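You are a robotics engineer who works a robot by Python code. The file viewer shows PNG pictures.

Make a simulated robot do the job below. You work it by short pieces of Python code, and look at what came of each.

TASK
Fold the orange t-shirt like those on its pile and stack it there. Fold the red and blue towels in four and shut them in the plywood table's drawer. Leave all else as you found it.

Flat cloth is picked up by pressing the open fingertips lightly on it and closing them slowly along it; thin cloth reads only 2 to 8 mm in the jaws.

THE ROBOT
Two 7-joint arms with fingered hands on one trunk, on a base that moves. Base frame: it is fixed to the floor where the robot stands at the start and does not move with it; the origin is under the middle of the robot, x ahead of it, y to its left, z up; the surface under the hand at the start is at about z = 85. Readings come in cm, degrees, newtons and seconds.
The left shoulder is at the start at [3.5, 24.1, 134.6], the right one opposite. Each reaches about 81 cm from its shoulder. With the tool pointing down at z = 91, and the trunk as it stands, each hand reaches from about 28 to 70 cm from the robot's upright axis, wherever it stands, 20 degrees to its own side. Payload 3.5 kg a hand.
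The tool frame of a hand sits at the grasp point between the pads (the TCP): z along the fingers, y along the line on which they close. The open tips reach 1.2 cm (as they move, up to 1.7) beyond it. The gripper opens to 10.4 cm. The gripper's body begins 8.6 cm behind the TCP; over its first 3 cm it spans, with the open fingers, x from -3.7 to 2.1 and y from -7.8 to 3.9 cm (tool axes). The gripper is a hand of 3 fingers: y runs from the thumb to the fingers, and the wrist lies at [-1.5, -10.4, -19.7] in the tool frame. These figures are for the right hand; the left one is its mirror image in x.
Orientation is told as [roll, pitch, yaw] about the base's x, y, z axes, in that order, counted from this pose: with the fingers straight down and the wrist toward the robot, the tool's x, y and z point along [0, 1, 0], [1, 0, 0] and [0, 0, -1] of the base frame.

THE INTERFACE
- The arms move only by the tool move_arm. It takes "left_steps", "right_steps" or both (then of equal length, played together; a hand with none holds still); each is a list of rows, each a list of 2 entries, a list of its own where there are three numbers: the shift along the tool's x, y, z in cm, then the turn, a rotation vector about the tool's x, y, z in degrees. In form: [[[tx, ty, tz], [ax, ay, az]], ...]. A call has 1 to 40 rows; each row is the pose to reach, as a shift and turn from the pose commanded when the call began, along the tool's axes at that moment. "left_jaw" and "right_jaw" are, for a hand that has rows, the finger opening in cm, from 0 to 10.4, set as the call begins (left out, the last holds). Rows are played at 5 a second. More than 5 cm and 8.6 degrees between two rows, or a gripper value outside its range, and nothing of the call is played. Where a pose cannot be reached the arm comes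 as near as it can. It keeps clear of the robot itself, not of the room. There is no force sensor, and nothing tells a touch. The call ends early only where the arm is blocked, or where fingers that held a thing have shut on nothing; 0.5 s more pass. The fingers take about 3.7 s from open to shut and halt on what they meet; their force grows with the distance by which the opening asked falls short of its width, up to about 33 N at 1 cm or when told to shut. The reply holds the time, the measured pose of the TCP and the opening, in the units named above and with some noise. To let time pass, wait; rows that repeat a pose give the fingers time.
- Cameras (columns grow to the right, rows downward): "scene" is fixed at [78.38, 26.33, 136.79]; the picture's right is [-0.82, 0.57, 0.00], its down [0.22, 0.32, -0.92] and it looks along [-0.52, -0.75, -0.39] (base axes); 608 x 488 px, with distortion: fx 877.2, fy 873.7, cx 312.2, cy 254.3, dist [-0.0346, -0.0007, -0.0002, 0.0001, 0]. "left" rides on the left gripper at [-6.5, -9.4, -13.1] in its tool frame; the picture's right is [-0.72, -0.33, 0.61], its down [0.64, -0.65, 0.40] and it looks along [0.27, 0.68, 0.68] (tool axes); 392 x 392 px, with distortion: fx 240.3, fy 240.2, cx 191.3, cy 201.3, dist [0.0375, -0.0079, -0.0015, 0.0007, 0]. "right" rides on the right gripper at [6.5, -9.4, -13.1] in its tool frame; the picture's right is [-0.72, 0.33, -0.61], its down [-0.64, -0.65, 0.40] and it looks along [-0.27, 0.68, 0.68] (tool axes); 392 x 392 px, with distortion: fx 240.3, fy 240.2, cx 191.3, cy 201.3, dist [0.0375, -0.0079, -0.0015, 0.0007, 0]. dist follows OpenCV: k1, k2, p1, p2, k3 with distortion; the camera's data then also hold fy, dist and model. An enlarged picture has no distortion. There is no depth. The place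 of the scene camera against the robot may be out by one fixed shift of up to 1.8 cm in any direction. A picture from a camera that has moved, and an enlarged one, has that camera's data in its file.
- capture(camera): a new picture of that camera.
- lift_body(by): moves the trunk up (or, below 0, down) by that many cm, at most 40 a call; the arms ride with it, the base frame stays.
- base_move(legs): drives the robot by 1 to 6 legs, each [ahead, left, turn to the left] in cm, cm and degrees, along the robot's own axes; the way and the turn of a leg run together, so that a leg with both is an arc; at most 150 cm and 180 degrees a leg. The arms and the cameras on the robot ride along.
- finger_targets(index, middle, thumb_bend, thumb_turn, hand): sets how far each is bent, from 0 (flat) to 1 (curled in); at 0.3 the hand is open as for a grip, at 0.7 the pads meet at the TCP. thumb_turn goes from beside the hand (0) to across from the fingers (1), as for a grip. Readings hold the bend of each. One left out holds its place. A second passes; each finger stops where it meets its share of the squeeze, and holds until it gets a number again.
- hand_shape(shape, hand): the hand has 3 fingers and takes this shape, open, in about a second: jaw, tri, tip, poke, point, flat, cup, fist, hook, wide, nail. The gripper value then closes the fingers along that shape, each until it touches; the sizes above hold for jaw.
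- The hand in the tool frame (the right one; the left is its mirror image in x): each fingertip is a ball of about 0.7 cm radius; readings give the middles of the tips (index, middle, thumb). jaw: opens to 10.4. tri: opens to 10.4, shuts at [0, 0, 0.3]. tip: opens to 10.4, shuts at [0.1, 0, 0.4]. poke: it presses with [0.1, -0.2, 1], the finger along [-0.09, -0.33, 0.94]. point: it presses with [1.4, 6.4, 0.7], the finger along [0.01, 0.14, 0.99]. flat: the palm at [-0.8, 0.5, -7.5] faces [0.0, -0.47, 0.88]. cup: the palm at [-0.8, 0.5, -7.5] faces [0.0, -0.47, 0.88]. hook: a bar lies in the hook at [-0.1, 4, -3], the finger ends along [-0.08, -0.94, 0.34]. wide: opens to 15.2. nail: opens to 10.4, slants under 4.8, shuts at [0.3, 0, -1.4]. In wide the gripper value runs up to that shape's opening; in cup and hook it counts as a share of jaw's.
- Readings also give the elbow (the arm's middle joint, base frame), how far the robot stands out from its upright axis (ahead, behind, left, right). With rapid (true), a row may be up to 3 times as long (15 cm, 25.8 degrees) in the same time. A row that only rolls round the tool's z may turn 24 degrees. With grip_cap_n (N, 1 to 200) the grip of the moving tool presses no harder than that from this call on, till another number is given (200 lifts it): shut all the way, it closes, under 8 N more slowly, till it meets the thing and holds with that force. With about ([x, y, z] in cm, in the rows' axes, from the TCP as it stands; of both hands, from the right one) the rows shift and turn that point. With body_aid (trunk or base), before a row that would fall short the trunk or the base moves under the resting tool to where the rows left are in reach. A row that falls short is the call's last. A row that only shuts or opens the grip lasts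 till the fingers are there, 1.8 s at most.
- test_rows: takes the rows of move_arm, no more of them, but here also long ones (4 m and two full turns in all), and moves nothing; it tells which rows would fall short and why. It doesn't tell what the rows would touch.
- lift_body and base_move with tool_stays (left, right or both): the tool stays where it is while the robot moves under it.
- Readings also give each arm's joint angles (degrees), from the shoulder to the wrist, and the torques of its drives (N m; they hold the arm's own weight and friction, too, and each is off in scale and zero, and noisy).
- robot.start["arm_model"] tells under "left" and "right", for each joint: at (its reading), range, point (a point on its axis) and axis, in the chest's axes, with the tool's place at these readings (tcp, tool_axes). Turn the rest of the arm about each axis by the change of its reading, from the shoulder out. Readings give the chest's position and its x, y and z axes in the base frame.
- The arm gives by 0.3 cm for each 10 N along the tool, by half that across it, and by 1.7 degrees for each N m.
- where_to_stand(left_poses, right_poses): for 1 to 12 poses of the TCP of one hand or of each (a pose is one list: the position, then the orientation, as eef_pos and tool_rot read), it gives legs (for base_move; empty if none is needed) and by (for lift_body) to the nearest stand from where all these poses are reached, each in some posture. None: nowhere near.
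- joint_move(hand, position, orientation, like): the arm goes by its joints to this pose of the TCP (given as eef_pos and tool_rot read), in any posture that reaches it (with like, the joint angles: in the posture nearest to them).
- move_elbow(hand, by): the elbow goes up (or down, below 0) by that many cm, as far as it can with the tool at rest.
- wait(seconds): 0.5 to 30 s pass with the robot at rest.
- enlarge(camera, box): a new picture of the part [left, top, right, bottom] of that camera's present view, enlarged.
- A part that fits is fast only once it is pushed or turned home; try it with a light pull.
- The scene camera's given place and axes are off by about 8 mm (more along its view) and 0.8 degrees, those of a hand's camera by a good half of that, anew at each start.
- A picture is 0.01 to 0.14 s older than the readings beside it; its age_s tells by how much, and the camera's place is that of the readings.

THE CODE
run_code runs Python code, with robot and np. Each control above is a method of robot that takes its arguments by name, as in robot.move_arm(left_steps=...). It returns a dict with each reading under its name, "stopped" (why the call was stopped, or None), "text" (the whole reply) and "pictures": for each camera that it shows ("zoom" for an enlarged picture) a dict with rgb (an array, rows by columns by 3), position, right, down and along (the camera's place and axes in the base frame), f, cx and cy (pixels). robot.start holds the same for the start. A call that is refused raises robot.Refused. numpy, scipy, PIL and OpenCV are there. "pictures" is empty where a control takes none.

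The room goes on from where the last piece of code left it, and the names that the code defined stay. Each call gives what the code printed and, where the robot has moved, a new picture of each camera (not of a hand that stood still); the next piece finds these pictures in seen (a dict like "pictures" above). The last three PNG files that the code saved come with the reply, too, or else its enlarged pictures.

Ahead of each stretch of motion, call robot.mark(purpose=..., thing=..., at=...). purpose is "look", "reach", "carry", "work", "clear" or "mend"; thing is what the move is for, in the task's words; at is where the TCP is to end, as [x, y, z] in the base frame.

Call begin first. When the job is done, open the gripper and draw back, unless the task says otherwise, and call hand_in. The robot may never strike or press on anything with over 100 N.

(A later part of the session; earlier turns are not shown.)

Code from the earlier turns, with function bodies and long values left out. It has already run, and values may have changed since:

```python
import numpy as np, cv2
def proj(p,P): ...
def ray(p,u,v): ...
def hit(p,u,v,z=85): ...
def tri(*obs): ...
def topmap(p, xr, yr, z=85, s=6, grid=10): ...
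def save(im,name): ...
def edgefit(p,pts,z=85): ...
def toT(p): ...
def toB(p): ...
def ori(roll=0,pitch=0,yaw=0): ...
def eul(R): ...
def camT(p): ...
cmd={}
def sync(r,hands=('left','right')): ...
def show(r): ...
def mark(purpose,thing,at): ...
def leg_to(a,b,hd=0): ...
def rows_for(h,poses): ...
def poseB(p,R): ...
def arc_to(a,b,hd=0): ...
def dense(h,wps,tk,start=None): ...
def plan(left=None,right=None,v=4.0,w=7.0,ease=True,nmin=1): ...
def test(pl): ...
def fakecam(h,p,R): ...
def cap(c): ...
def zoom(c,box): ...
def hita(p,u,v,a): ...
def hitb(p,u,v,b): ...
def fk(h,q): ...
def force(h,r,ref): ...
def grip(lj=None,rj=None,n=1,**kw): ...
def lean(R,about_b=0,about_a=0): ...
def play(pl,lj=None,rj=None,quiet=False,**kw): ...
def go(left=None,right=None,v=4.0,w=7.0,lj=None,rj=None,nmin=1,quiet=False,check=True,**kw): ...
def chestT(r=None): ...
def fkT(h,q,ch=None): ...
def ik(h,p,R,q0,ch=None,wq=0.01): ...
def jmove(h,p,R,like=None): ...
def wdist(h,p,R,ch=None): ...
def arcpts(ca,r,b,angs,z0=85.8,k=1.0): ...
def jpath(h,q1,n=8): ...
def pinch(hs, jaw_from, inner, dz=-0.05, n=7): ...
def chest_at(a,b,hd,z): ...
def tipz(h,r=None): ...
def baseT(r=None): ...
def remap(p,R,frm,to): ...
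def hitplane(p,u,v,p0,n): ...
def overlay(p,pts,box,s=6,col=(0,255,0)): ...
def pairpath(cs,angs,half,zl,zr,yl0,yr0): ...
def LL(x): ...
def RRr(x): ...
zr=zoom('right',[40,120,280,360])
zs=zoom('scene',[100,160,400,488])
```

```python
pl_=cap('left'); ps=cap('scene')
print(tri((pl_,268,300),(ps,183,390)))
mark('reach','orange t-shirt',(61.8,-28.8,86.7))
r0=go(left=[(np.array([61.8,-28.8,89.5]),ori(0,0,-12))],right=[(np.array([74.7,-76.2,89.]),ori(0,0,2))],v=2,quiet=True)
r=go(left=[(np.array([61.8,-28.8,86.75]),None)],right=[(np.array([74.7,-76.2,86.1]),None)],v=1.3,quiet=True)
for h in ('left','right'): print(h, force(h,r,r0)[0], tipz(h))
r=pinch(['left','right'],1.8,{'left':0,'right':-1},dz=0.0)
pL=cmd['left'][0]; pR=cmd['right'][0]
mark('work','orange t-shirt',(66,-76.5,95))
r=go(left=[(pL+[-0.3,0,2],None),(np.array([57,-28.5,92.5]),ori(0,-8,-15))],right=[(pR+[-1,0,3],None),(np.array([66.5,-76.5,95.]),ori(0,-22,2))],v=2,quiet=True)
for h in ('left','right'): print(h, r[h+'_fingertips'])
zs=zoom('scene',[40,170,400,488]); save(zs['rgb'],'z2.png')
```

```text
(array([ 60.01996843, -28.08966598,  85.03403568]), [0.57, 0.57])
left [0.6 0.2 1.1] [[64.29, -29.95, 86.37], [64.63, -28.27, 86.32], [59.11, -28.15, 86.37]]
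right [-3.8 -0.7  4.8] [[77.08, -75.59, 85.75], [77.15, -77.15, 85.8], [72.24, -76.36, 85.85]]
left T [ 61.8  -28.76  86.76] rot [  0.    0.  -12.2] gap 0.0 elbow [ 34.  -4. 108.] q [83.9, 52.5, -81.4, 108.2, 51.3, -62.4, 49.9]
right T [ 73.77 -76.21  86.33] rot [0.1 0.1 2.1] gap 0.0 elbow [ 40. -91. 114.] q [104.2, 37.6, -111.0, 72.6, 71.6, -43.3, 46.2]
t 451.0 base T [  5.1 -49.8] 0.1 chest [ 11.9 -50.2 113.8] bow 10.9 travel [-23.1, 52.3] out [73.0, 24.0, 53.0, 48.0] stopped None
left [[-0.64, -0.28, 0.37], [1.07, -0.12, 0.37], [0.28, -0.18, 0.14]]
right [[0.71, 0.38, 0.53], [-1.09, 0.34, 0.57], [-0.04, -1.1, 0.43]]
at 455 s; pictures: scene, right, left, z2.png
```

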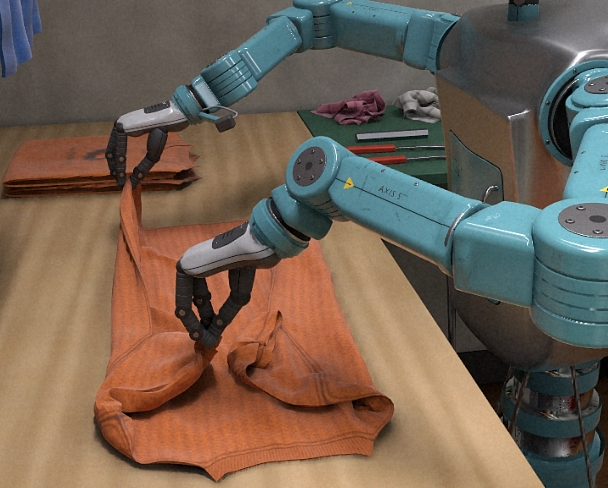

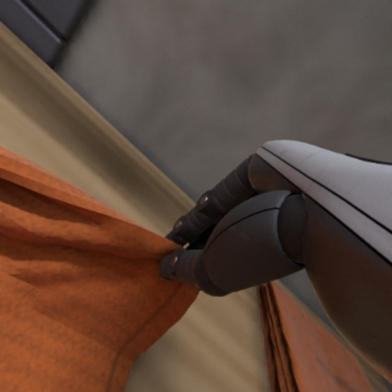

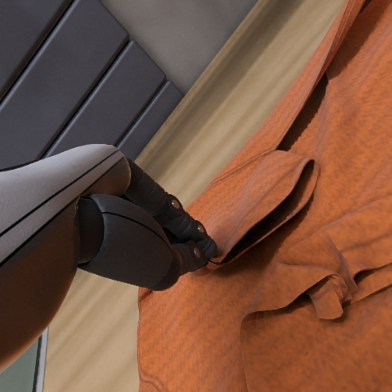

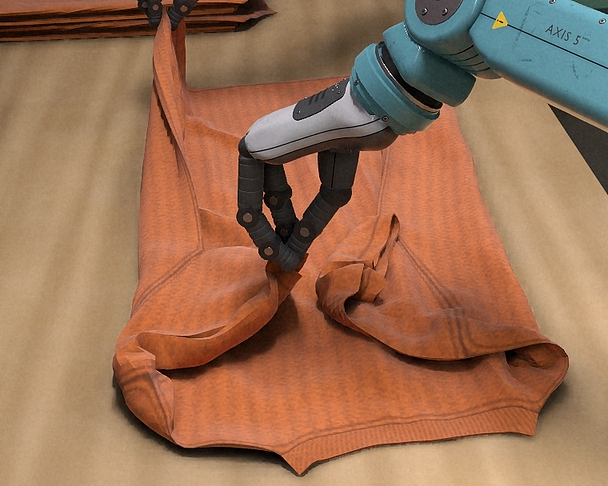

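```python
r=go(left=[(np.array([53.5,-28.5,92.]),ori(0,-10,-15)),(np.array([51,-28.5,90.3]),ori(0,-12,-15))],right=[(np.array([61.5,-77,93.8]),ori(0,-32,2)),(np.array([57,-77.5,89.3]),ori(0,-35,2))],v=1.6,quiet=True)
for h in ('left','right'): print(h, r[h+'_fingertips'])
save(topmap(cap('scene'),(20,80),(-90,-5),z=85.6,s=9,grid=5),'ts.png')
zs=zoom('scene',[100,170,400,488]); save(zs['rgb'],'z2.png')
```

```text
left [[-0.64, -0.28, 0.37], [1.07, -0.12, 0.37], [0.28, -0.18, 0.14]]
right [[0.72, 0.49, 0.45], [-1.25, 0.44, 0.68], [0.03, -0.93, 0.37]]
at 459 s; pictures: scene, right, left, ts.png, z2.png
```

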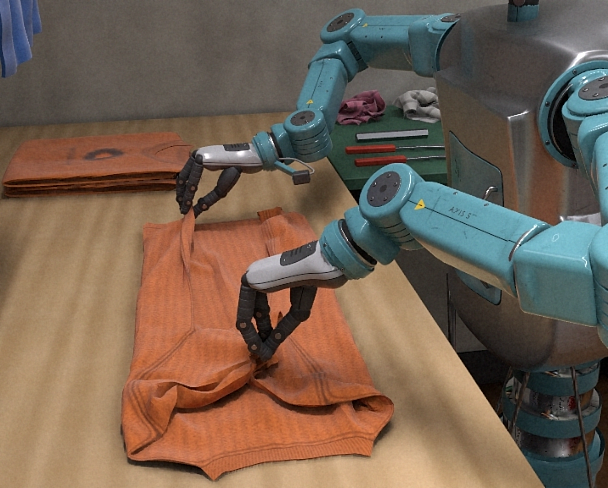

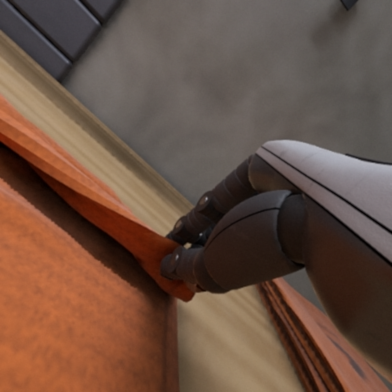

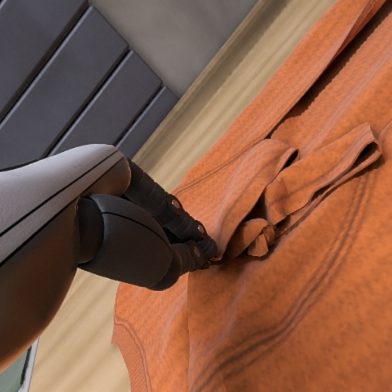

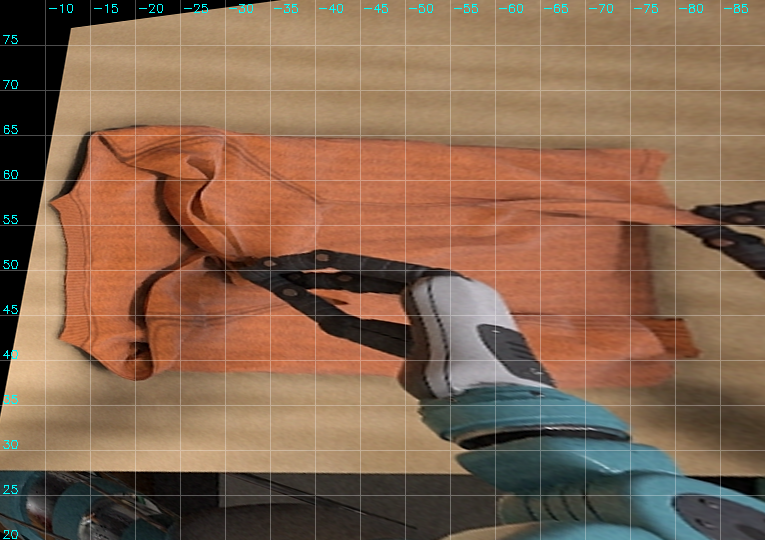

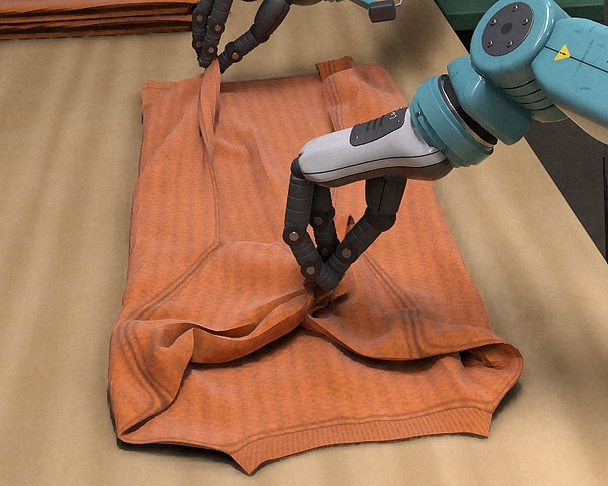

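```python
r=go(left=[(np.array([49.8,-28.5,89.0]),None)],right=[(np.array([56,-77.7,87.4]),None)],v=1.2,quiet=True)
mark('clear','orange t-shirt',(52,-77.7,93))
r=grip(lj=2.8,rj=2.8,n=2,quiet=True)
r=go(left=[(np.array([48.5,-28.5,90.5]),None),(np.array([47,-26,96.]),ori(0,-5,-30)),(np.array([43,-18,99.]),ori(0,0,-60))],
     right=[(np.array([52.5,-77.7,88.2]),None),(np.array([52,-75,95.]),ori(0,-15,25)),(np.array([55,-62,101.]),ori(0,0,65))],v=3,quiet=True)
PE={c:cap(c) for c in ['left','right','scene']}
save(topmap(PE['scene'],(25,75),(-90,-5),z=85.7,s=9,grid=5),'ts.png')
save(topmap(PE['right'],(25,75),(-90,-5),z=85.7,s=9,grid=5),'tr.png')
save(topmap(PE['left'],(25,75),(-90,-5),z=85.7,s=9,grid=5),'tl.png')
```

```text
Traceback (most recent call last):
  File "code165", line 4, in <module>
    r=go(left=[(np.array([48.5,-28.5,90.5]),None),(np.array([47,-26,96.]),ori(0,-5,-30)),(np.array([43,-18,99.]),ori(0,0,-60))],
  File "code33", line 22, in go
    if not t.startswith('every'): raise RuntimeError(t)
                                  ^^^^^^^^^^^^^^^^^^^^^
RuntimeError: left hand would fall short: row 1, 2, 3, 4 (row 1: joint 4 at its end (1 is at the shoulder); short by 0.4 cm and 0.0 degrees; another posture of the arm reaches the last pose; with body_aid the robot looks for a place from which the rows are in reach)
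left fingertips at the last pose, as now bent (base frame): [[31.4, -36.2, 98.6], [33.1, -36.1, 98.6], [31.6, -31.9, 98.7]]
right fingertips at the last pose, as now bent (base frame): [[25.9, -77.2, 100.6], [27.0, -78.5, 100.6], [22.9, -80.6, 100.7]]
at 461 s; pictures: scene, right, left
```

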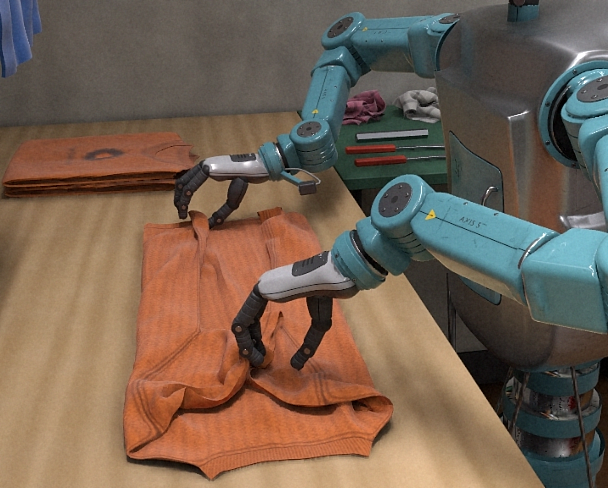

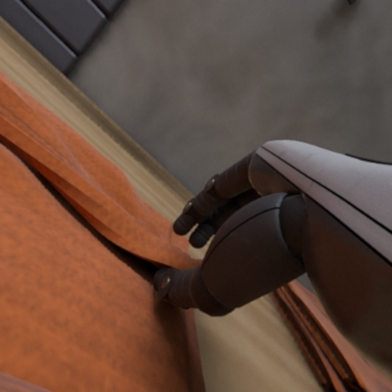

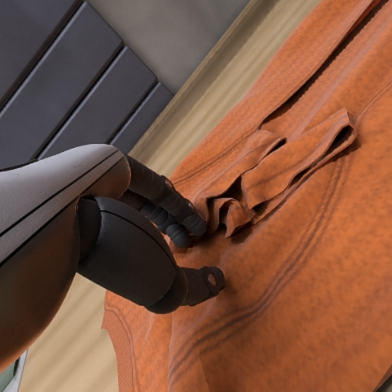

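```python
r=go(left=[(np.array([50.3,-28.5,92.]),ori(0,-6,-18)),(np.array([49,-35,98.]),ori(0,3,-70))],
     right=[(np.array([53,-77.7,89.2]),None),(np.array([60,-60,100.]),ori(0,0,60))],v=3,w=8,quiet=True)
mark('reach','orange t-shirt',(42,-15,98))
r=robot.base_move(legs=[arc_to(0,-29,0)]); sync(r); show(r)
PE={c:cap(c) for c in ['left','right','scene']}
save(topmap(PE['scene'],(25,75),(-90,-5),z=85.7,s=9,grid=5),'ts.png')
save(topmap(PE['right'],(30,75),(-50,-5),z=85.7,s=14,grid=5),'tr.png')
save(topmap(PE['left'],(25,75),(-90,-5),z=85.7,s=9,grid=5),'tl.png')
```

```text
left T [ 44.07 -14.55  98.  ] rot [ -0.2   3.  -70. ] gap 2.82 elbow [ 28.  18. 113.] q [96.2, 56.8, -74.4, 120.8, 97.6, -67.6, -6.3]
right T [ 54.97 -39.62 100.02] rot [ 0.   0.  59.9] gap 2.76 elbow [ 33. -71. 121.] q [119.1, 39.4, -103.3, 96.8, 107.3, -50.0, -6.0]
t 466.2 base T [  0.1 -29.6] -0.2 chest [  7.  -29.7 113.7] bow 10.9 travel [-23.1, 52.3] out [60.0, 24.0, 55.0, 48.0] stopped None
at 466 s; pictures: scene, right, left, ts.png, tr.png, tl.png
```

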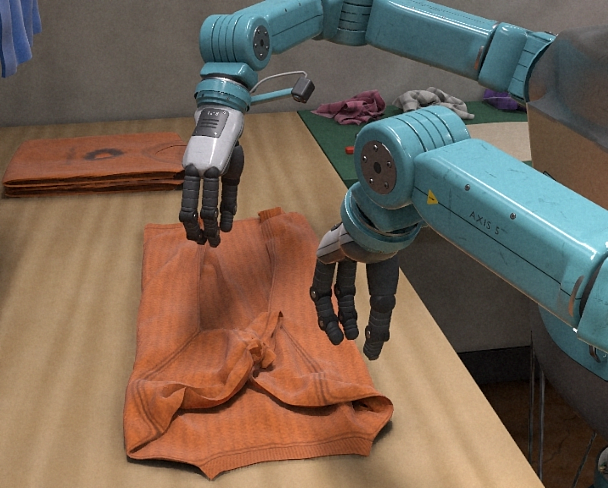

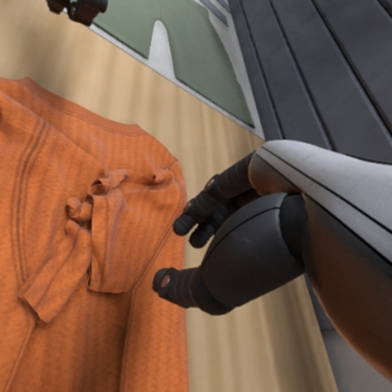

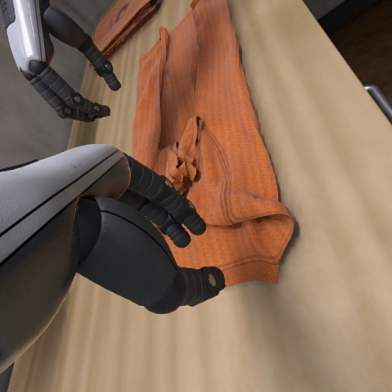

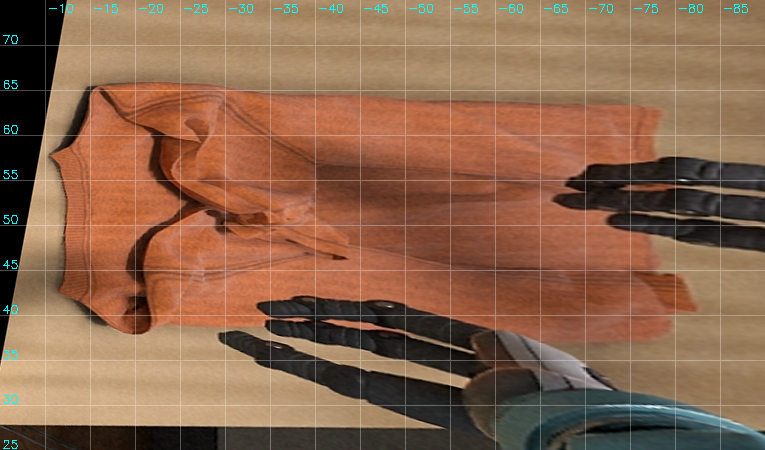

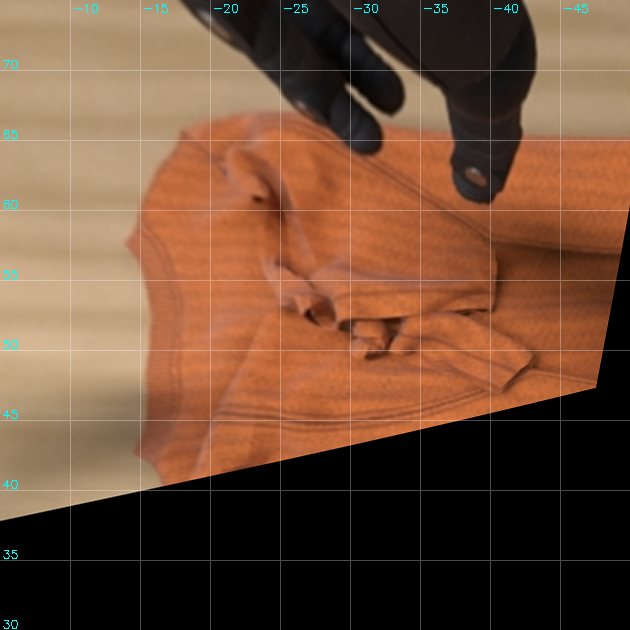

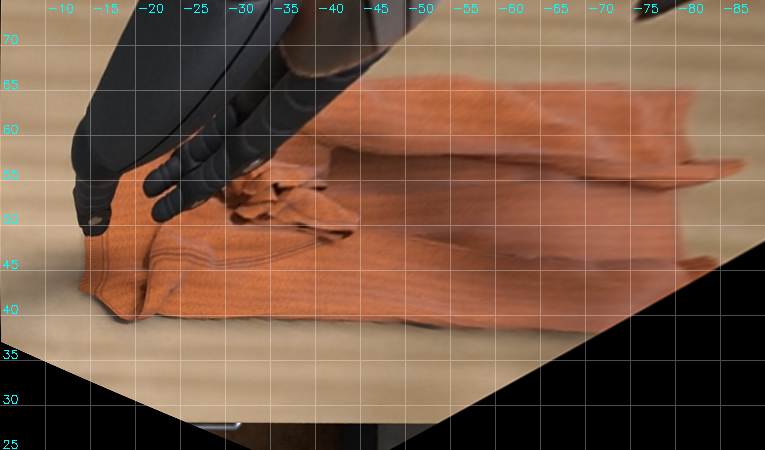

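```python
mark('reach','orange t-shirt',(40.6,-18.6,86.3))
RL=ori(0,0,-88); RR=lean(ori(0,0,84),about_b=-18)
r0=go(left=[(np.array([42,-17,95.]),ori(0,0,-80)),(np.array([40.6,-18.7,90.5]),RL)],right=[(np.array([61,-24,96.]),lean(ori(0,0,75),about_b=-12)),(np.array([64,-18.7,90.5]),RR)],lj=6.0,rj=5.6,v=3,quiet=True)
r=go(left=[(np.array([40.6,-18.7,86.25]),None)],right=[(np.array([64,-18.7,86.25]),None)],v=1.4,quiet=True)
for h in ('left','right'): print(h, force(h,r,r0)[0], tipz(h))
zl=zoom('left',[110,150,330,370]); save(zl['rgb'],'z1.png')
zr=zoom('right',[62,150,282,370]); save(zr['rgb'],'z2.png')
zs=zoom('scene',[100,340,420,488]); save(zs['rgb'],'z3.png')
```

```text
left [ 2.8 -2.6  2.7] [[40.15, -22.43, 86.08], [41.81, -22.29, 86.18], [40.47, -14.95, 86.14]]
right [-1.4 -1.9  4.6] [[63.86, -15.16, 86.05], [65.48, -15.26, 86.56], [63.81, -22.25, 86.11]]
at 470 s; pictures: scene, right, left, z1.png, z2.png, z3.png
```

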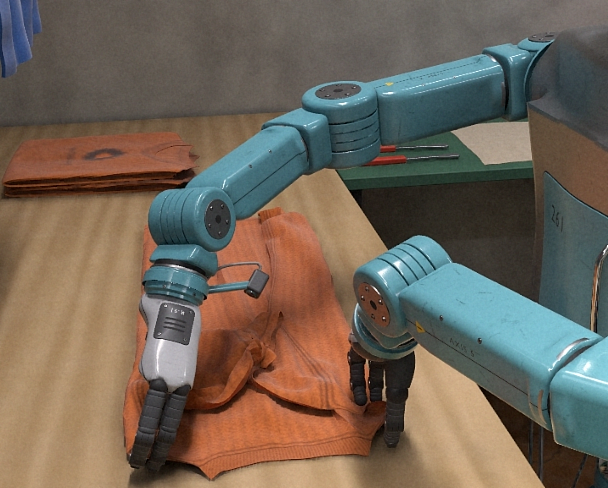

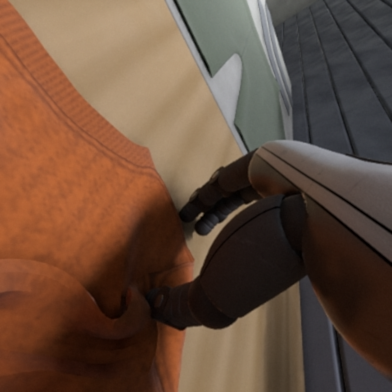

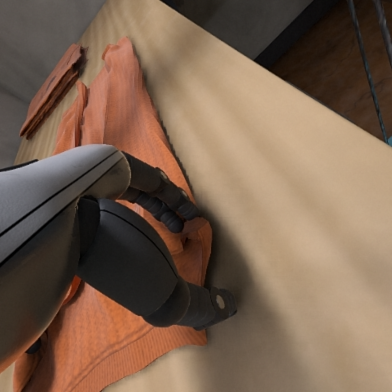

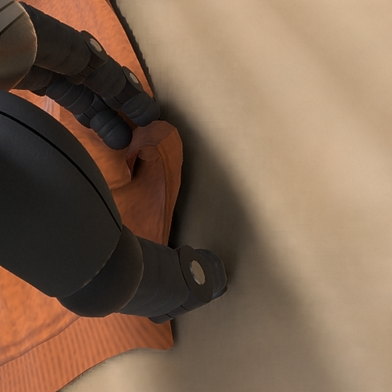

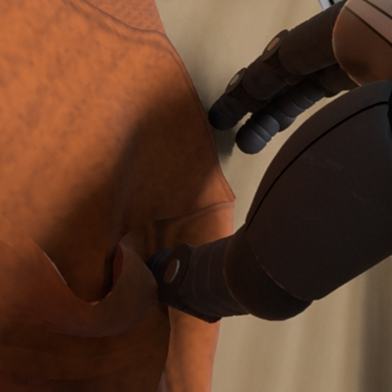

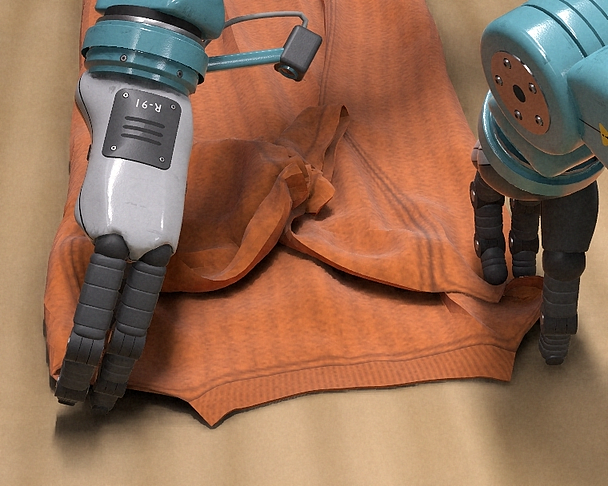

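```python
pl={}
for h,d in (('left',np.array([0.4,-1.2,0.0])),('right',np.array([-0.2,-1.0,0.0]))):
    p,R=cmd[h]; pl[h]=[(p+d*min(1,(i+1)/8),R) for i in range(12)]
r=play(pl,0,0,True)
pL=cmd['left'][0]; pR=cmd['right'][0]
mark('work','orange t-shirt',(40,-82,89))
r=go(left=[(pL+[0,-0.5,2.5],None),(np.array([40.5,-25,94.]),None)],right=[(pR+[0,-0.5,2.5],None),(np.array([63.7,-25,94.]),None)],v=2,quiet=True)
for h in ('left','right'): print(h, r[h+'_fingertips'])
zs=zoom('scene',[100,260,420,488]); save(zs['rgb'],'z3.png')
```

```text
left [[-0.62, 0.37, 0.59], [1.11, 0.65, 0.22], [0.09, -1.13, 0.19]]
right [[0.6, 0.11, 0.42], [-0.94, 0.19, 0.38], [-0.18, -1.02, 0.31]]
at 476 s; pictures: scene, right, left, z3.png
```

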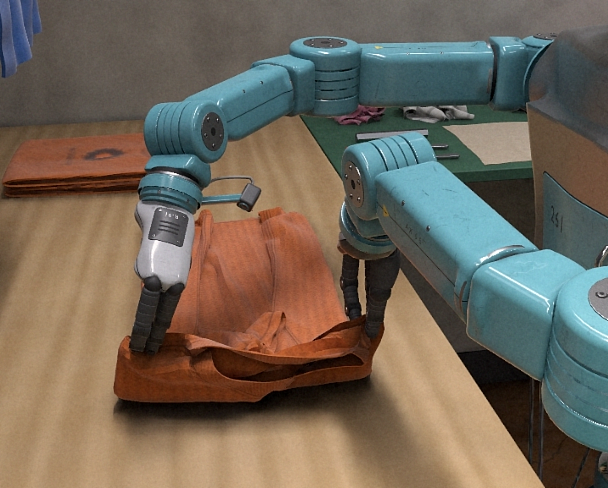

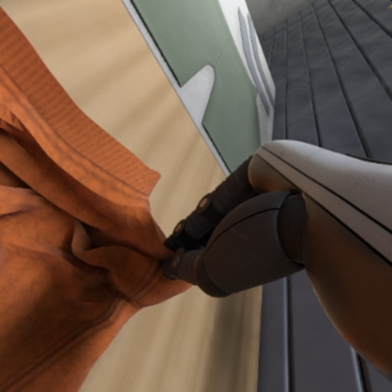

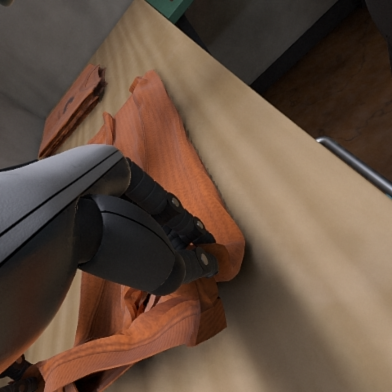

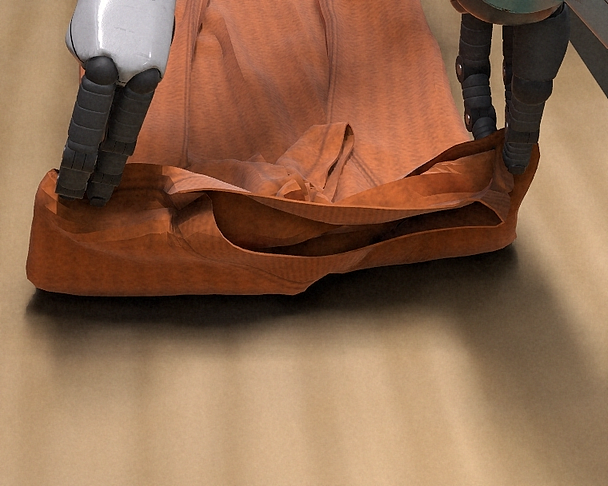

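```python
def RLt(t): return ori(0,t,-88)
def RRt(t,l=-18): return lean(ori(0,-t,86),about_b=l)
print(np.round(RLt(40)[:,2],2), np.round(RRt(40)[:,2],2))
r=go(left=[(np.array([40.3,-37,109.]),RLt(15))],right=[(np.array([63.5,-37,109.]),RRt(20))],v=4,quiet=True)
r=robot.base_move(legs=[[0,-31,0]]); sync(r); show(r)
zs=zoom('scene',[100,40,420,340]); save(zs['rgb'],'z3.png')
```

```text
[-0.02  0.64 -0.77] [ 0.28  0.64 -0.71]
left T [ 40.21 -67.72 108.98] rot [  0.1  14.9 -88.2] gap 0.0 elbow [ 38. -36. 122.] q [115.7, 5.3, -74.0, 89.2, 105.1, -84.9, 0.2]
right T [ 63.41 -67.73 108.97] rot [-19.1 -20.2  92.7] gap 0.0 elbow [ 36. -98. 115.] q [102.7, 31.1, -72.2, 68.1, 122.7, -60.9, -64.0]
t 480.8 base T [ -0.  -59.9] -0.1 chest [  6.9 -60.4 113.7] bow 10.9 travel [-23.1, 52.3] out [65.0, 24.0, 30.0, 45.0] stopped None
at 482 s; pictures: scene, right, left, z3.png
```

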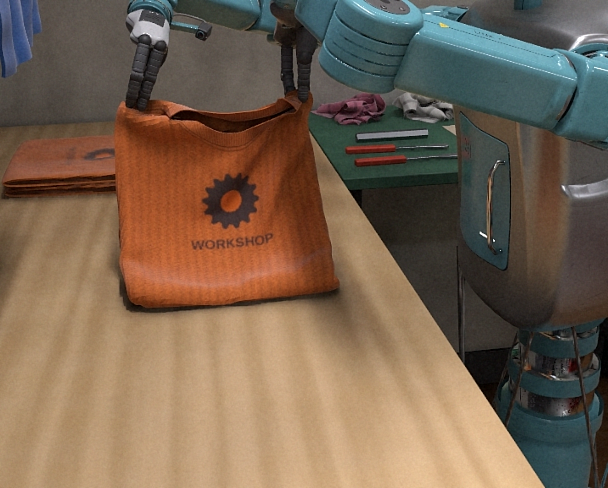

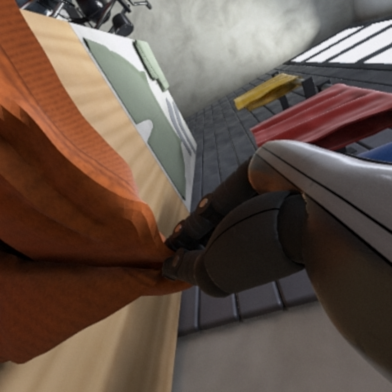

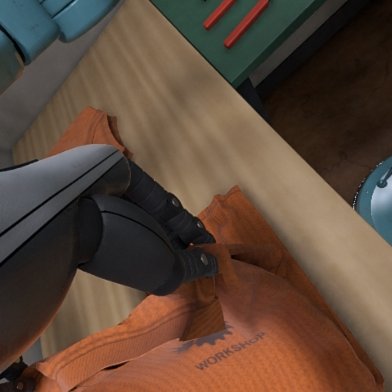

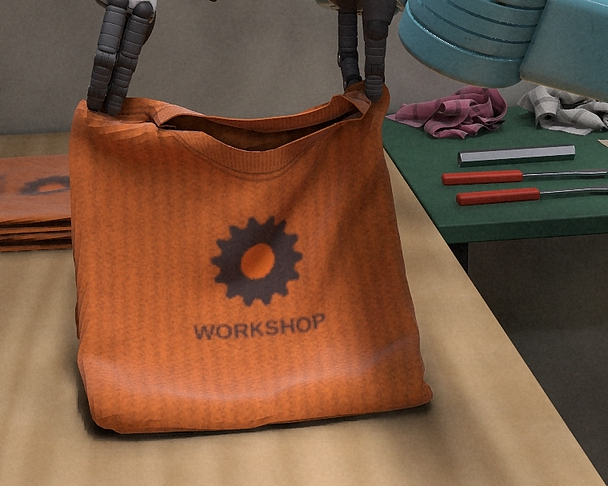

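```python
pl_=cap('left'); ps=cap('scene')
save(topmap(pl_,(25,75),(-95,-40),z=85.6,s=12,grid=5),'tl.png')
print('hem near',np.round(hit(pl_,238,187,86),1),'hem far',np.round(hit(pl_,88,106,85.8),1))
print('fold',np.round(hit(ps,130,306,85.3),1),np.round(hit(ps,338,292,85.3),1))
```

```text
hem near [ 38.  -80.4  86. ] hem far [  59.5 -132.4   85.8]
fold [ 65.3 -49.3  85.3] [ 37.6 -48.5  85.3]
at 486 s; pictures: tl.png
```

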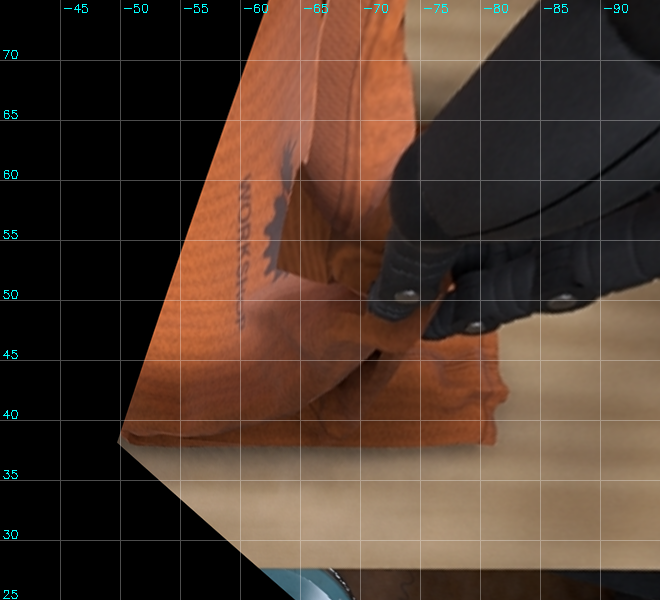

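```python
r=go(left=[(np.array([39.9,-74,99.]),RLt(30)),(np.array([39.6,-79.6,89.3]),RLt(42))],right=[(np.array([63.1,-74,99.]),RRt(32,-14)),(np.array([62.9,-79.6,89.3]),RRt(38,-10))],v=2.6)
zs=zoom('scene',[110,160,370,330]); save(zs['rgb'],'z3.png')
save(topmap(cap('scene'),(25,75),(-95,-40),z=86.5,s=12,grid=5),'ts.png')
```

```text
Traceback (most recent call last):
  File "code171", line 1, in <module>
    r=go(left=[(np.array([39.9,-74,99.]),RLt(30)),(np.array([39.6,-79.6,89.3]),RLt(42))],right=[(np.array([63.1,-74,99.]),RRt(32,-14)),(np.array([62.9,-79.6,89.3]),RRt(38,-10))],v=2.6)
  File "code33", line 22, in go
    if not t.startswith('every'): raise RuntimeError(t)
                                  ^^^^^^^^^^^^^^^^^^^^^
RuntimeError: left hand would fall short: row 7, 8, 9, 10 (row 7: joint 2 at its end (1 is at the shoulder); short by 1.1 cm and 1.0 degrees; no clear posture reaches the last pose from here; it does with the base 0.0 cm ahead and -10.0 to the left; it does with the tool turned by [-26.0, -7.0, -14.0] degrees about the base axes; with body_aid the robot looks for a place from which the rows are in reach)
left fingertips at the last pose, as now bent (base frame): [[2.8, -88.6, 88.7], [4.2, -89.5, 88.8], [3.7, -87.9, 89.8]]
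right fingertips at the last pose, as now bent (base frame): [[24.2, -98.0, 89.0], [25.7, -98.5, 89.3], [24.6, -99.1, 88.5]]
at 486 s; pictures: scene
```

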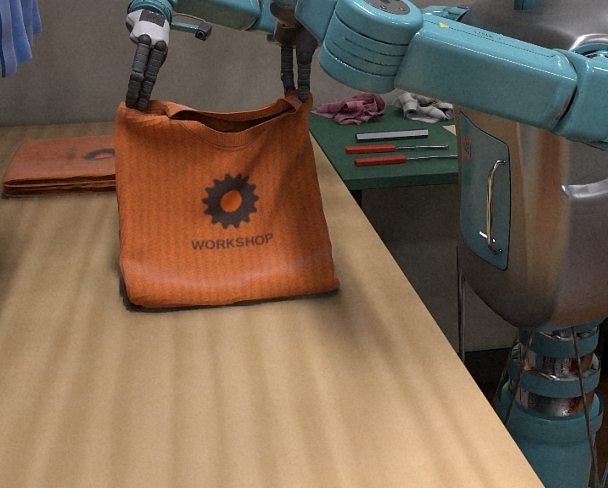

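```python
r=robot.base_move(legs=[[0,-11,0]],tool_stays='both'); sync(r); show(r); print(r.get('cut short'))
r=go(left=[(np.array([39.9,-74,99.]),RLt(30)),(np.array([39.6,-79.6,89.3]),RLt(40))],right=[(np.array([63.1,-74,99.]),RRt(32,-14)),(np.array([62.9,-79.6,89.3]),RRt(38,-10))],v=2.6)
zs=zoom('scene',[110,160,370,330]); save(zs['rgb'],'z3.png')
save(topmap(cap('scene'),(25,75),(-95,-40),z=86.5,s=12,grid=5),'ts.png')
```

```text
left T [ 40.21 -67.64 108.97] rot [  0.   14.8 -88.3] gap 0.0 elbow [ 37. -37. 120.] q [112.7, 24.8, -70.3, 104.8, 108.8, -88.4, -2.9]
right T [ 63.4  -67.64 108.99] rot [-19.1 -20.2  92.6] gap 0.0 elbow [  38. -102.  116.] q [104.7, 16.8, -75.5, 62.8, 117.9, -53.6, -56.7]
t 489.3 base T [  0.  -71.5] -0.4 chest [  6.9 -71.3 113.7] bow 10.9 travel [-23.1, 52.3] out [65.0, 24.0, 41.0, 37.0] stopped None
None
left T [ 39.59 -79.66  89.25] rot [ -0.1  39.8 -87.9] gap 0.0 elbow [ 38. -56. 113.] q [99.7, -12.1, -93.1, 76.4, 89.6, -89.8, 0.9]
right T [ 62.87 -79.62  89.25] rot [-12.4 -38.   93.6] gap 0.0 elbow [  34. -106.  101.] q [72.8, 25.9, -59.2, 50.4, 135.8, -65.0, -97.2]
t 492.2 base T [ -0.  -71.5] -0.4 chest [  6.9 -71.3 113.7] bow 10.9 travel [-23.1, 52.3] out [66.0, 24.0, 30.0, 42.0] stopped None
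at 493 s; pictures: scene, right, left, z3.png, ts.png
```

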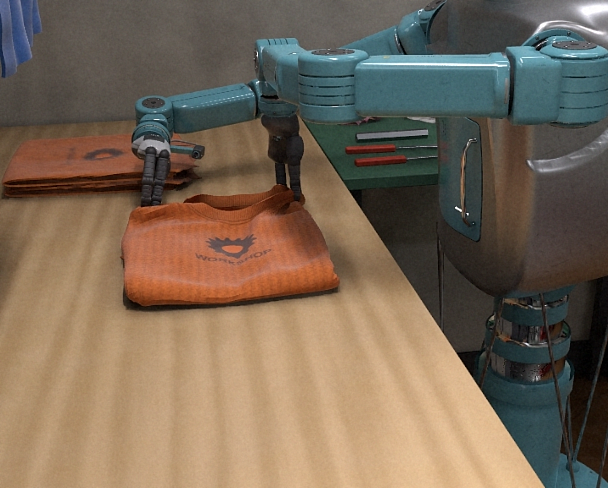

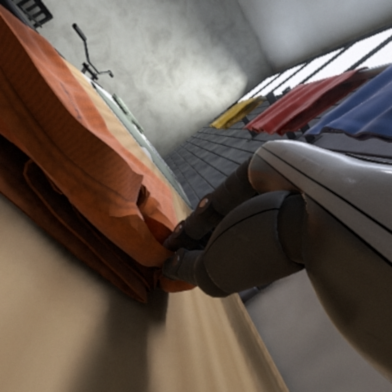

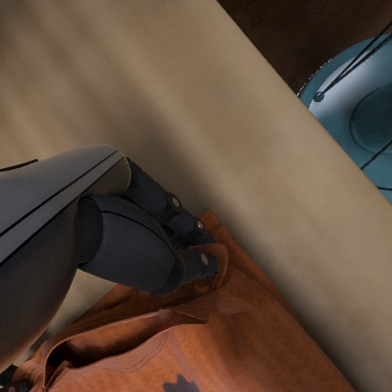

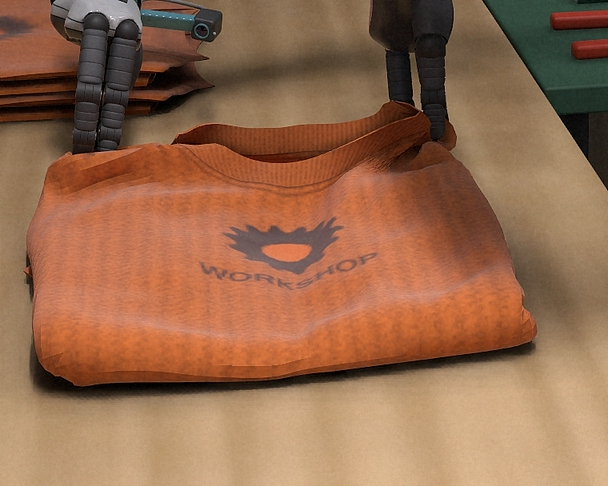

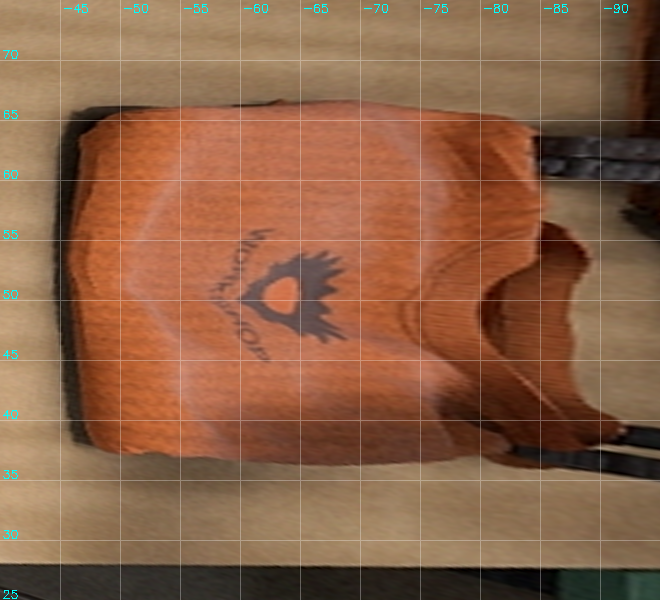

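```python
r=go(left=[(np.array([39.6,-81,88.7]),None)],right=[(np.array([62.9,-81,88.7]),None)],v=1.2,quiet=True)
mark('clear','orange t-shirt',(42,-72,100))
r=grip(lj=3.0,rj=3.0,n=2,quiet=True)
r=go(left=[(np.array([39.8,-85,89.]),RLt(28)),(np.array([41,-85,95.]),RLt(15)),(np.array([42,-68,102.]),ori(0,5,-40))],
     right=[(np.array([62.5,-85.5,89.3]),RRt(32,-10)),(np.array([61,-86,95.5]),RRt(18,-8)),(np.array([58,-80,102.]),ori(0,5,75))],v=3,w=8,lj=5,rj=5,quiet=True)
PE={c:cap(c) for c in ['left','right','scene']}
zs=zoom('scene',[110,160,370,330]); save(zs['rgb'],'z3.png')
save(topmap(PE['right'],(25,75),(-95,-40),z=87,s=12,grid=5),'tr.png')
save(topmap(PE['left'],(25,75),(-95,-40),z=87,s=12,grid=5),'tl.png')
```

```text
at 499 s; pictures: scene, right, left, z3.png, tr.png, tl.png
```

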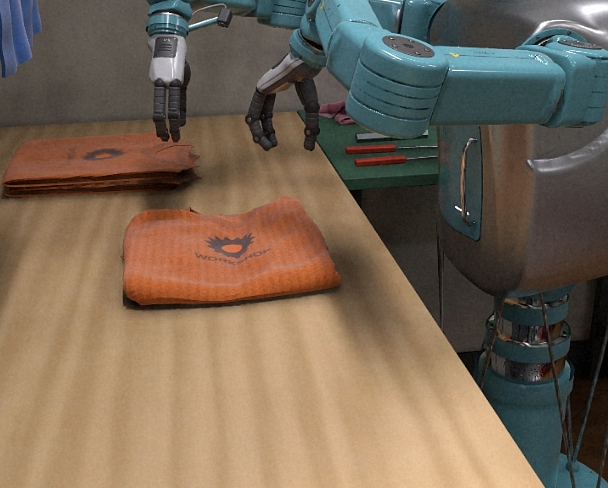

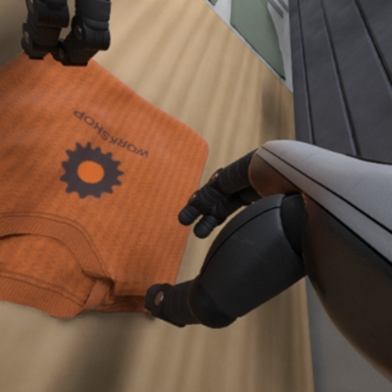

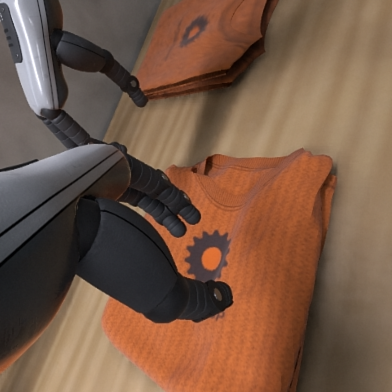

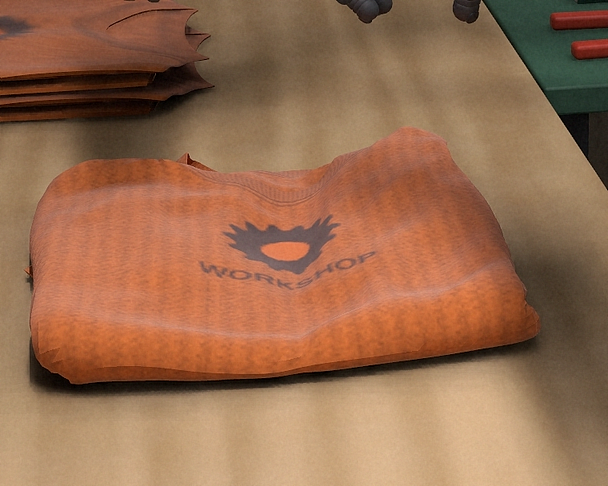

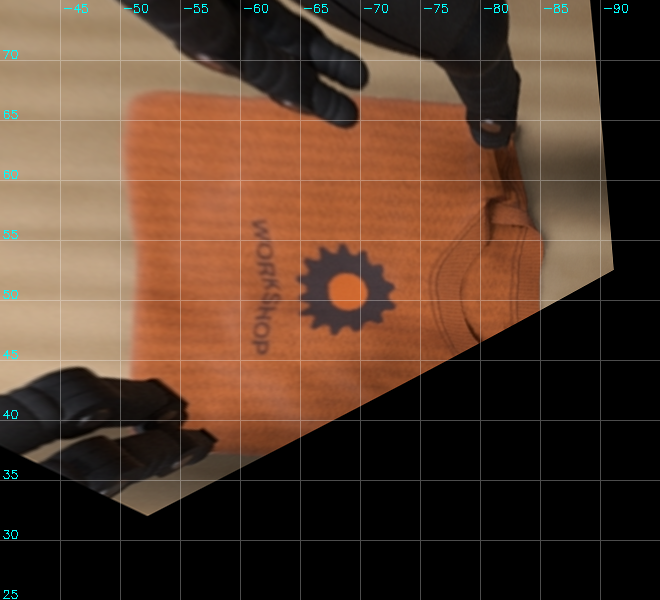

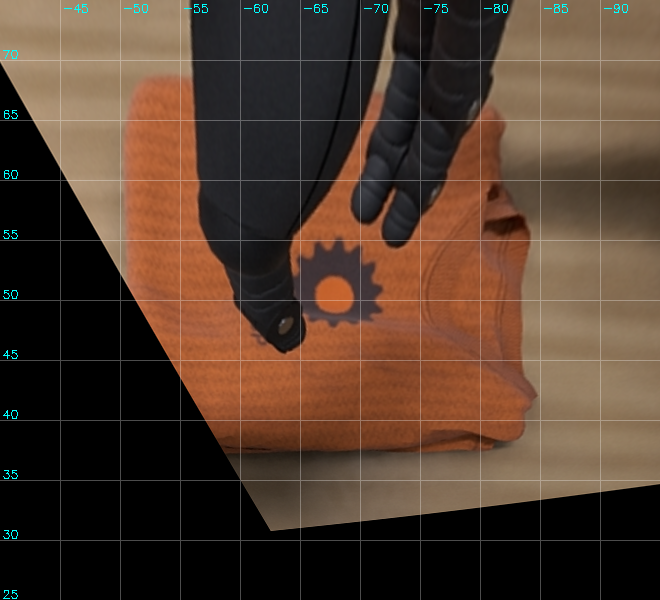

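```python
mark('reach','orange t-shirt',(43,-67,87))
r0=go(left=[(np.array([43,-67,91.]),ori(0,0,0))],right=[(np.array([60.4,-67,91.]),ori(0,0,88))],lj=5,rj=5,v=3,w=8,quiet=True)
r=go(left=[(np.array([43,-67,86.9]),None)],right=[(np.array([60.4,-67,86.9]),None)],v=1.2)
for h in ('left','right'): print(h, force(h,r,r0)[0], tipz(h))
zs=zoom('scene',[110,160,370,330]); save(zs['rgb'],'z3.png')
```

```text
left T [ 43.01 -67.02  87.06] rot [ 0.1 -0.3 -0.2] gap 4.84 elbow [ 38. -38. 110.] q [94.6, 23.1, -98.8, 128.2, 42.8, -95.6, 106.0]
right T [ 60.38 -67.05  87.11] rot [-0.1 -0.2 87.9] gap 4.93 elbow [ 39. -94. 108.] q [90.9, 1.8, -82.3, 43.0, 107.4, -63.8, -54.9]
t 502.3 base T [ -0.  -71.5] -0.4 chest [  6.8 -71.3 113.8] bow 10.9 travel [-23.1, 52.3] out [66.0, 24.0, 39.0, 30.0] stopped None
left [ 3.3 -1.   2.5] [[46.2, -67.64, 86.68], [46.25, -65.94, 86.72], [39.72, -66.98, 86.74]]
right [ 0.9 -0.   4.5] [[59.86, -63.89, 86.69], [61.57, -64.1, 86.87], [60.26, -70.34, 86.82]]
at 503 s; pictures: scene, right, left, z3.png
```

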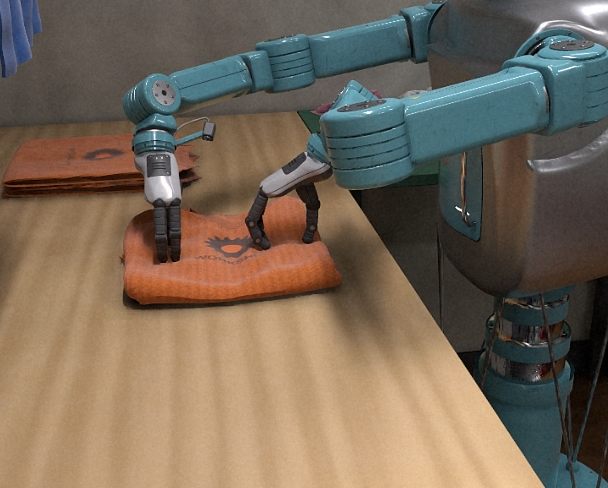

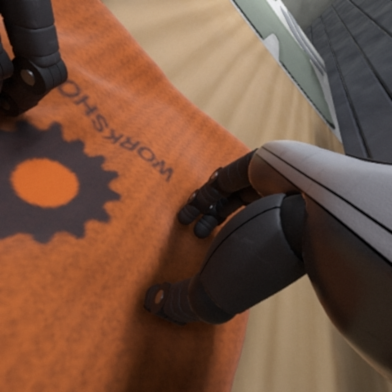

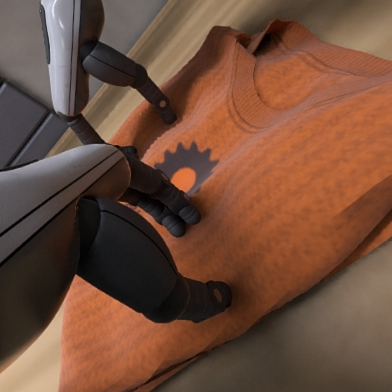

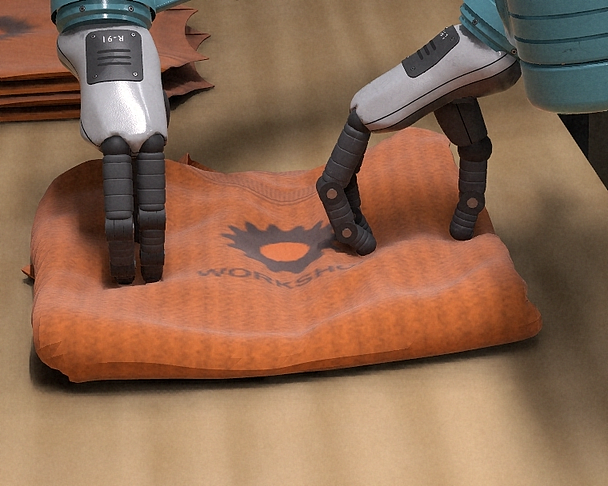

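```python
mark('carry','orange t-shirt',(49,-58.3,87.1))
angs=[88,75,60,45,30,15,0]
cs=[(51.7-2.7*i/6,-67) for i in range(7)]
L,R=pairpath(cs,angs,8.7,87.03,87.06,-90,-1)
r=go(left=L,right=R,v=1.5,w=5)
zs=zoom('scene',[110,160,400,330]); save(zs['rgb'],'z3.png')
save(topmap(cap('scene'),(20,75),(-95,-40),z=86.5,s=12,grid=5),'ts.png')
```

```text
left T [ 48.95 -58.33  87.13] rot [ -0.1   0.  -90.1] gap 5.02 elbow [ 32. -28. 112.] q [100.0, 45.8, -101.2, 98.8, 115.3, -50.8, -49.0]
right T [ 49.   -75.76  87.17] rot [ 0.2 -0.2 -1.1] gap 4.99 elbow [  37. -105.  111.] q [96.5, 23.4, -98.6, 116.4, 44.7, -86.8, 98.4]
t 509.0 base T [ -0.  -71.5] -0.4 chest [  6.8 -71.3 113.8] bow 10.8 travel [-23.1, 52.3] out [56.0, 24.0, 51.0, 39.0] stopped None
at 511 s; pictures: scene, right, left, z3.png, ts.png
```

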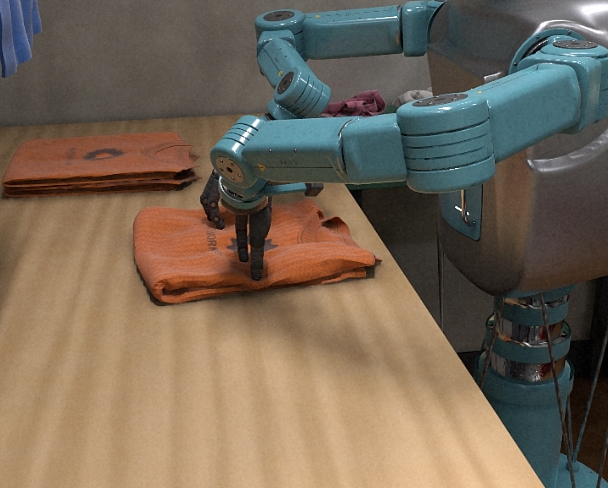

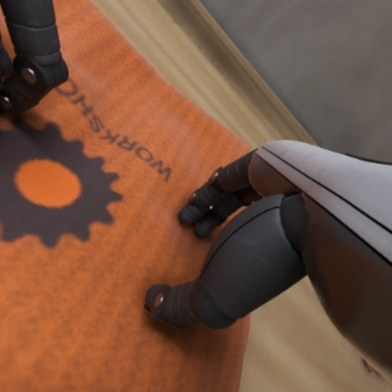

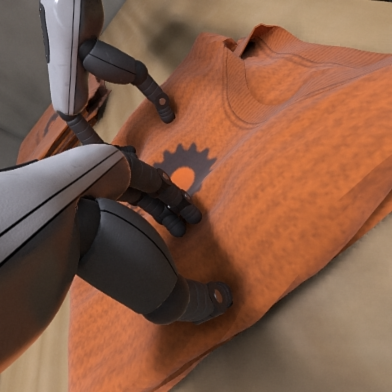

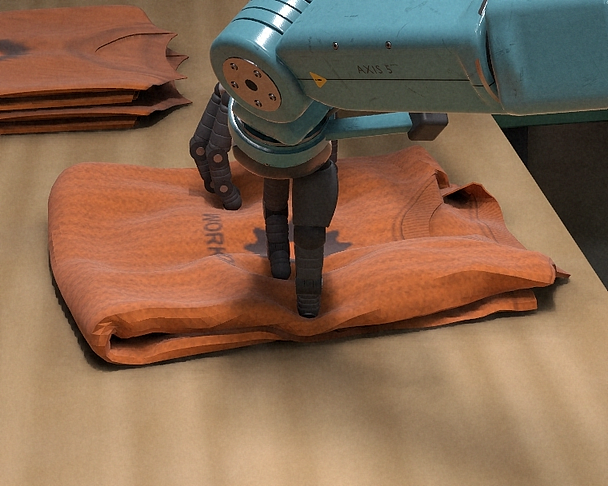

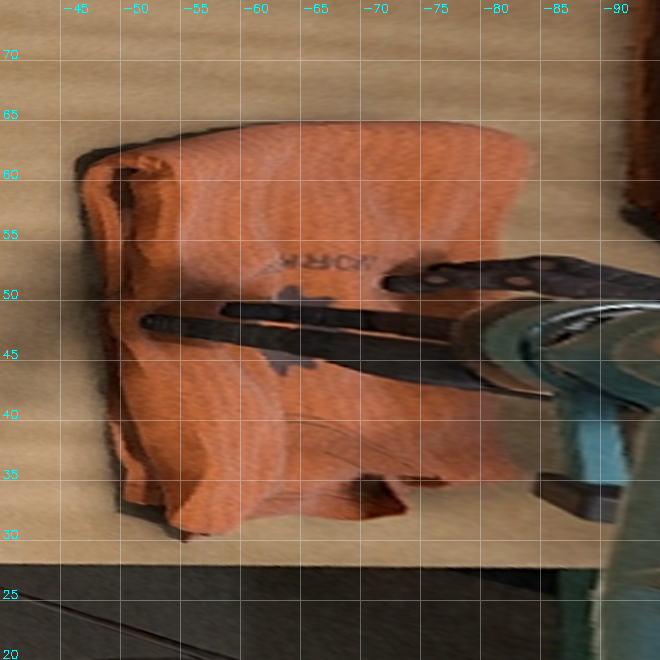

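```python
mark('carry','orange t-shirt',(36.6,-58.3,87.1))
L,R=pairpath([(47,-67)],[-5],8.7,87.03,87.06,-90,-1)
r=go(left=L,right=R,v=1.0,w=3,quiet=True)
r=robot.base_move(legs=[arc_to(-10.3,-71.5,0)]); sync(r); show(r)
zs=zoom('scene',[200,160,460,330]); save(zs['rgb'],'z3.png')
save(topmap(cap('scene'),(10,65),(-95,-40),z=86,s=12,grid=5),'ts.png')
```

```text
left T [ 37.23 -58.05  87.11] rot [  0.1  -0.2 -94.4] gap 5.05 elbow [ 21. -27. 113.] q [100.1, 46.1, -101.4, 99.9, 117.1, -52.2, -53.4]
right T [ 35.81 -75.4   87.12] rot [-0.  -0.1 -5.5] gap 4.93 elbow [  28. -104.  111.] q [96.5, 21.2, -99.3, 120.8, 45.4, -93.8, 107.2]
t 517.4 base T [-10.5 -71. ] 0.5 chest [ -3.6 -71.3 113.8] bow 10.8 travel [-23.2, 52.2] out [55.0, 24.0, 51.0, 38.0] stopped None
at 519 s; pictures: scene, right, left, z3.png, ts.png
```

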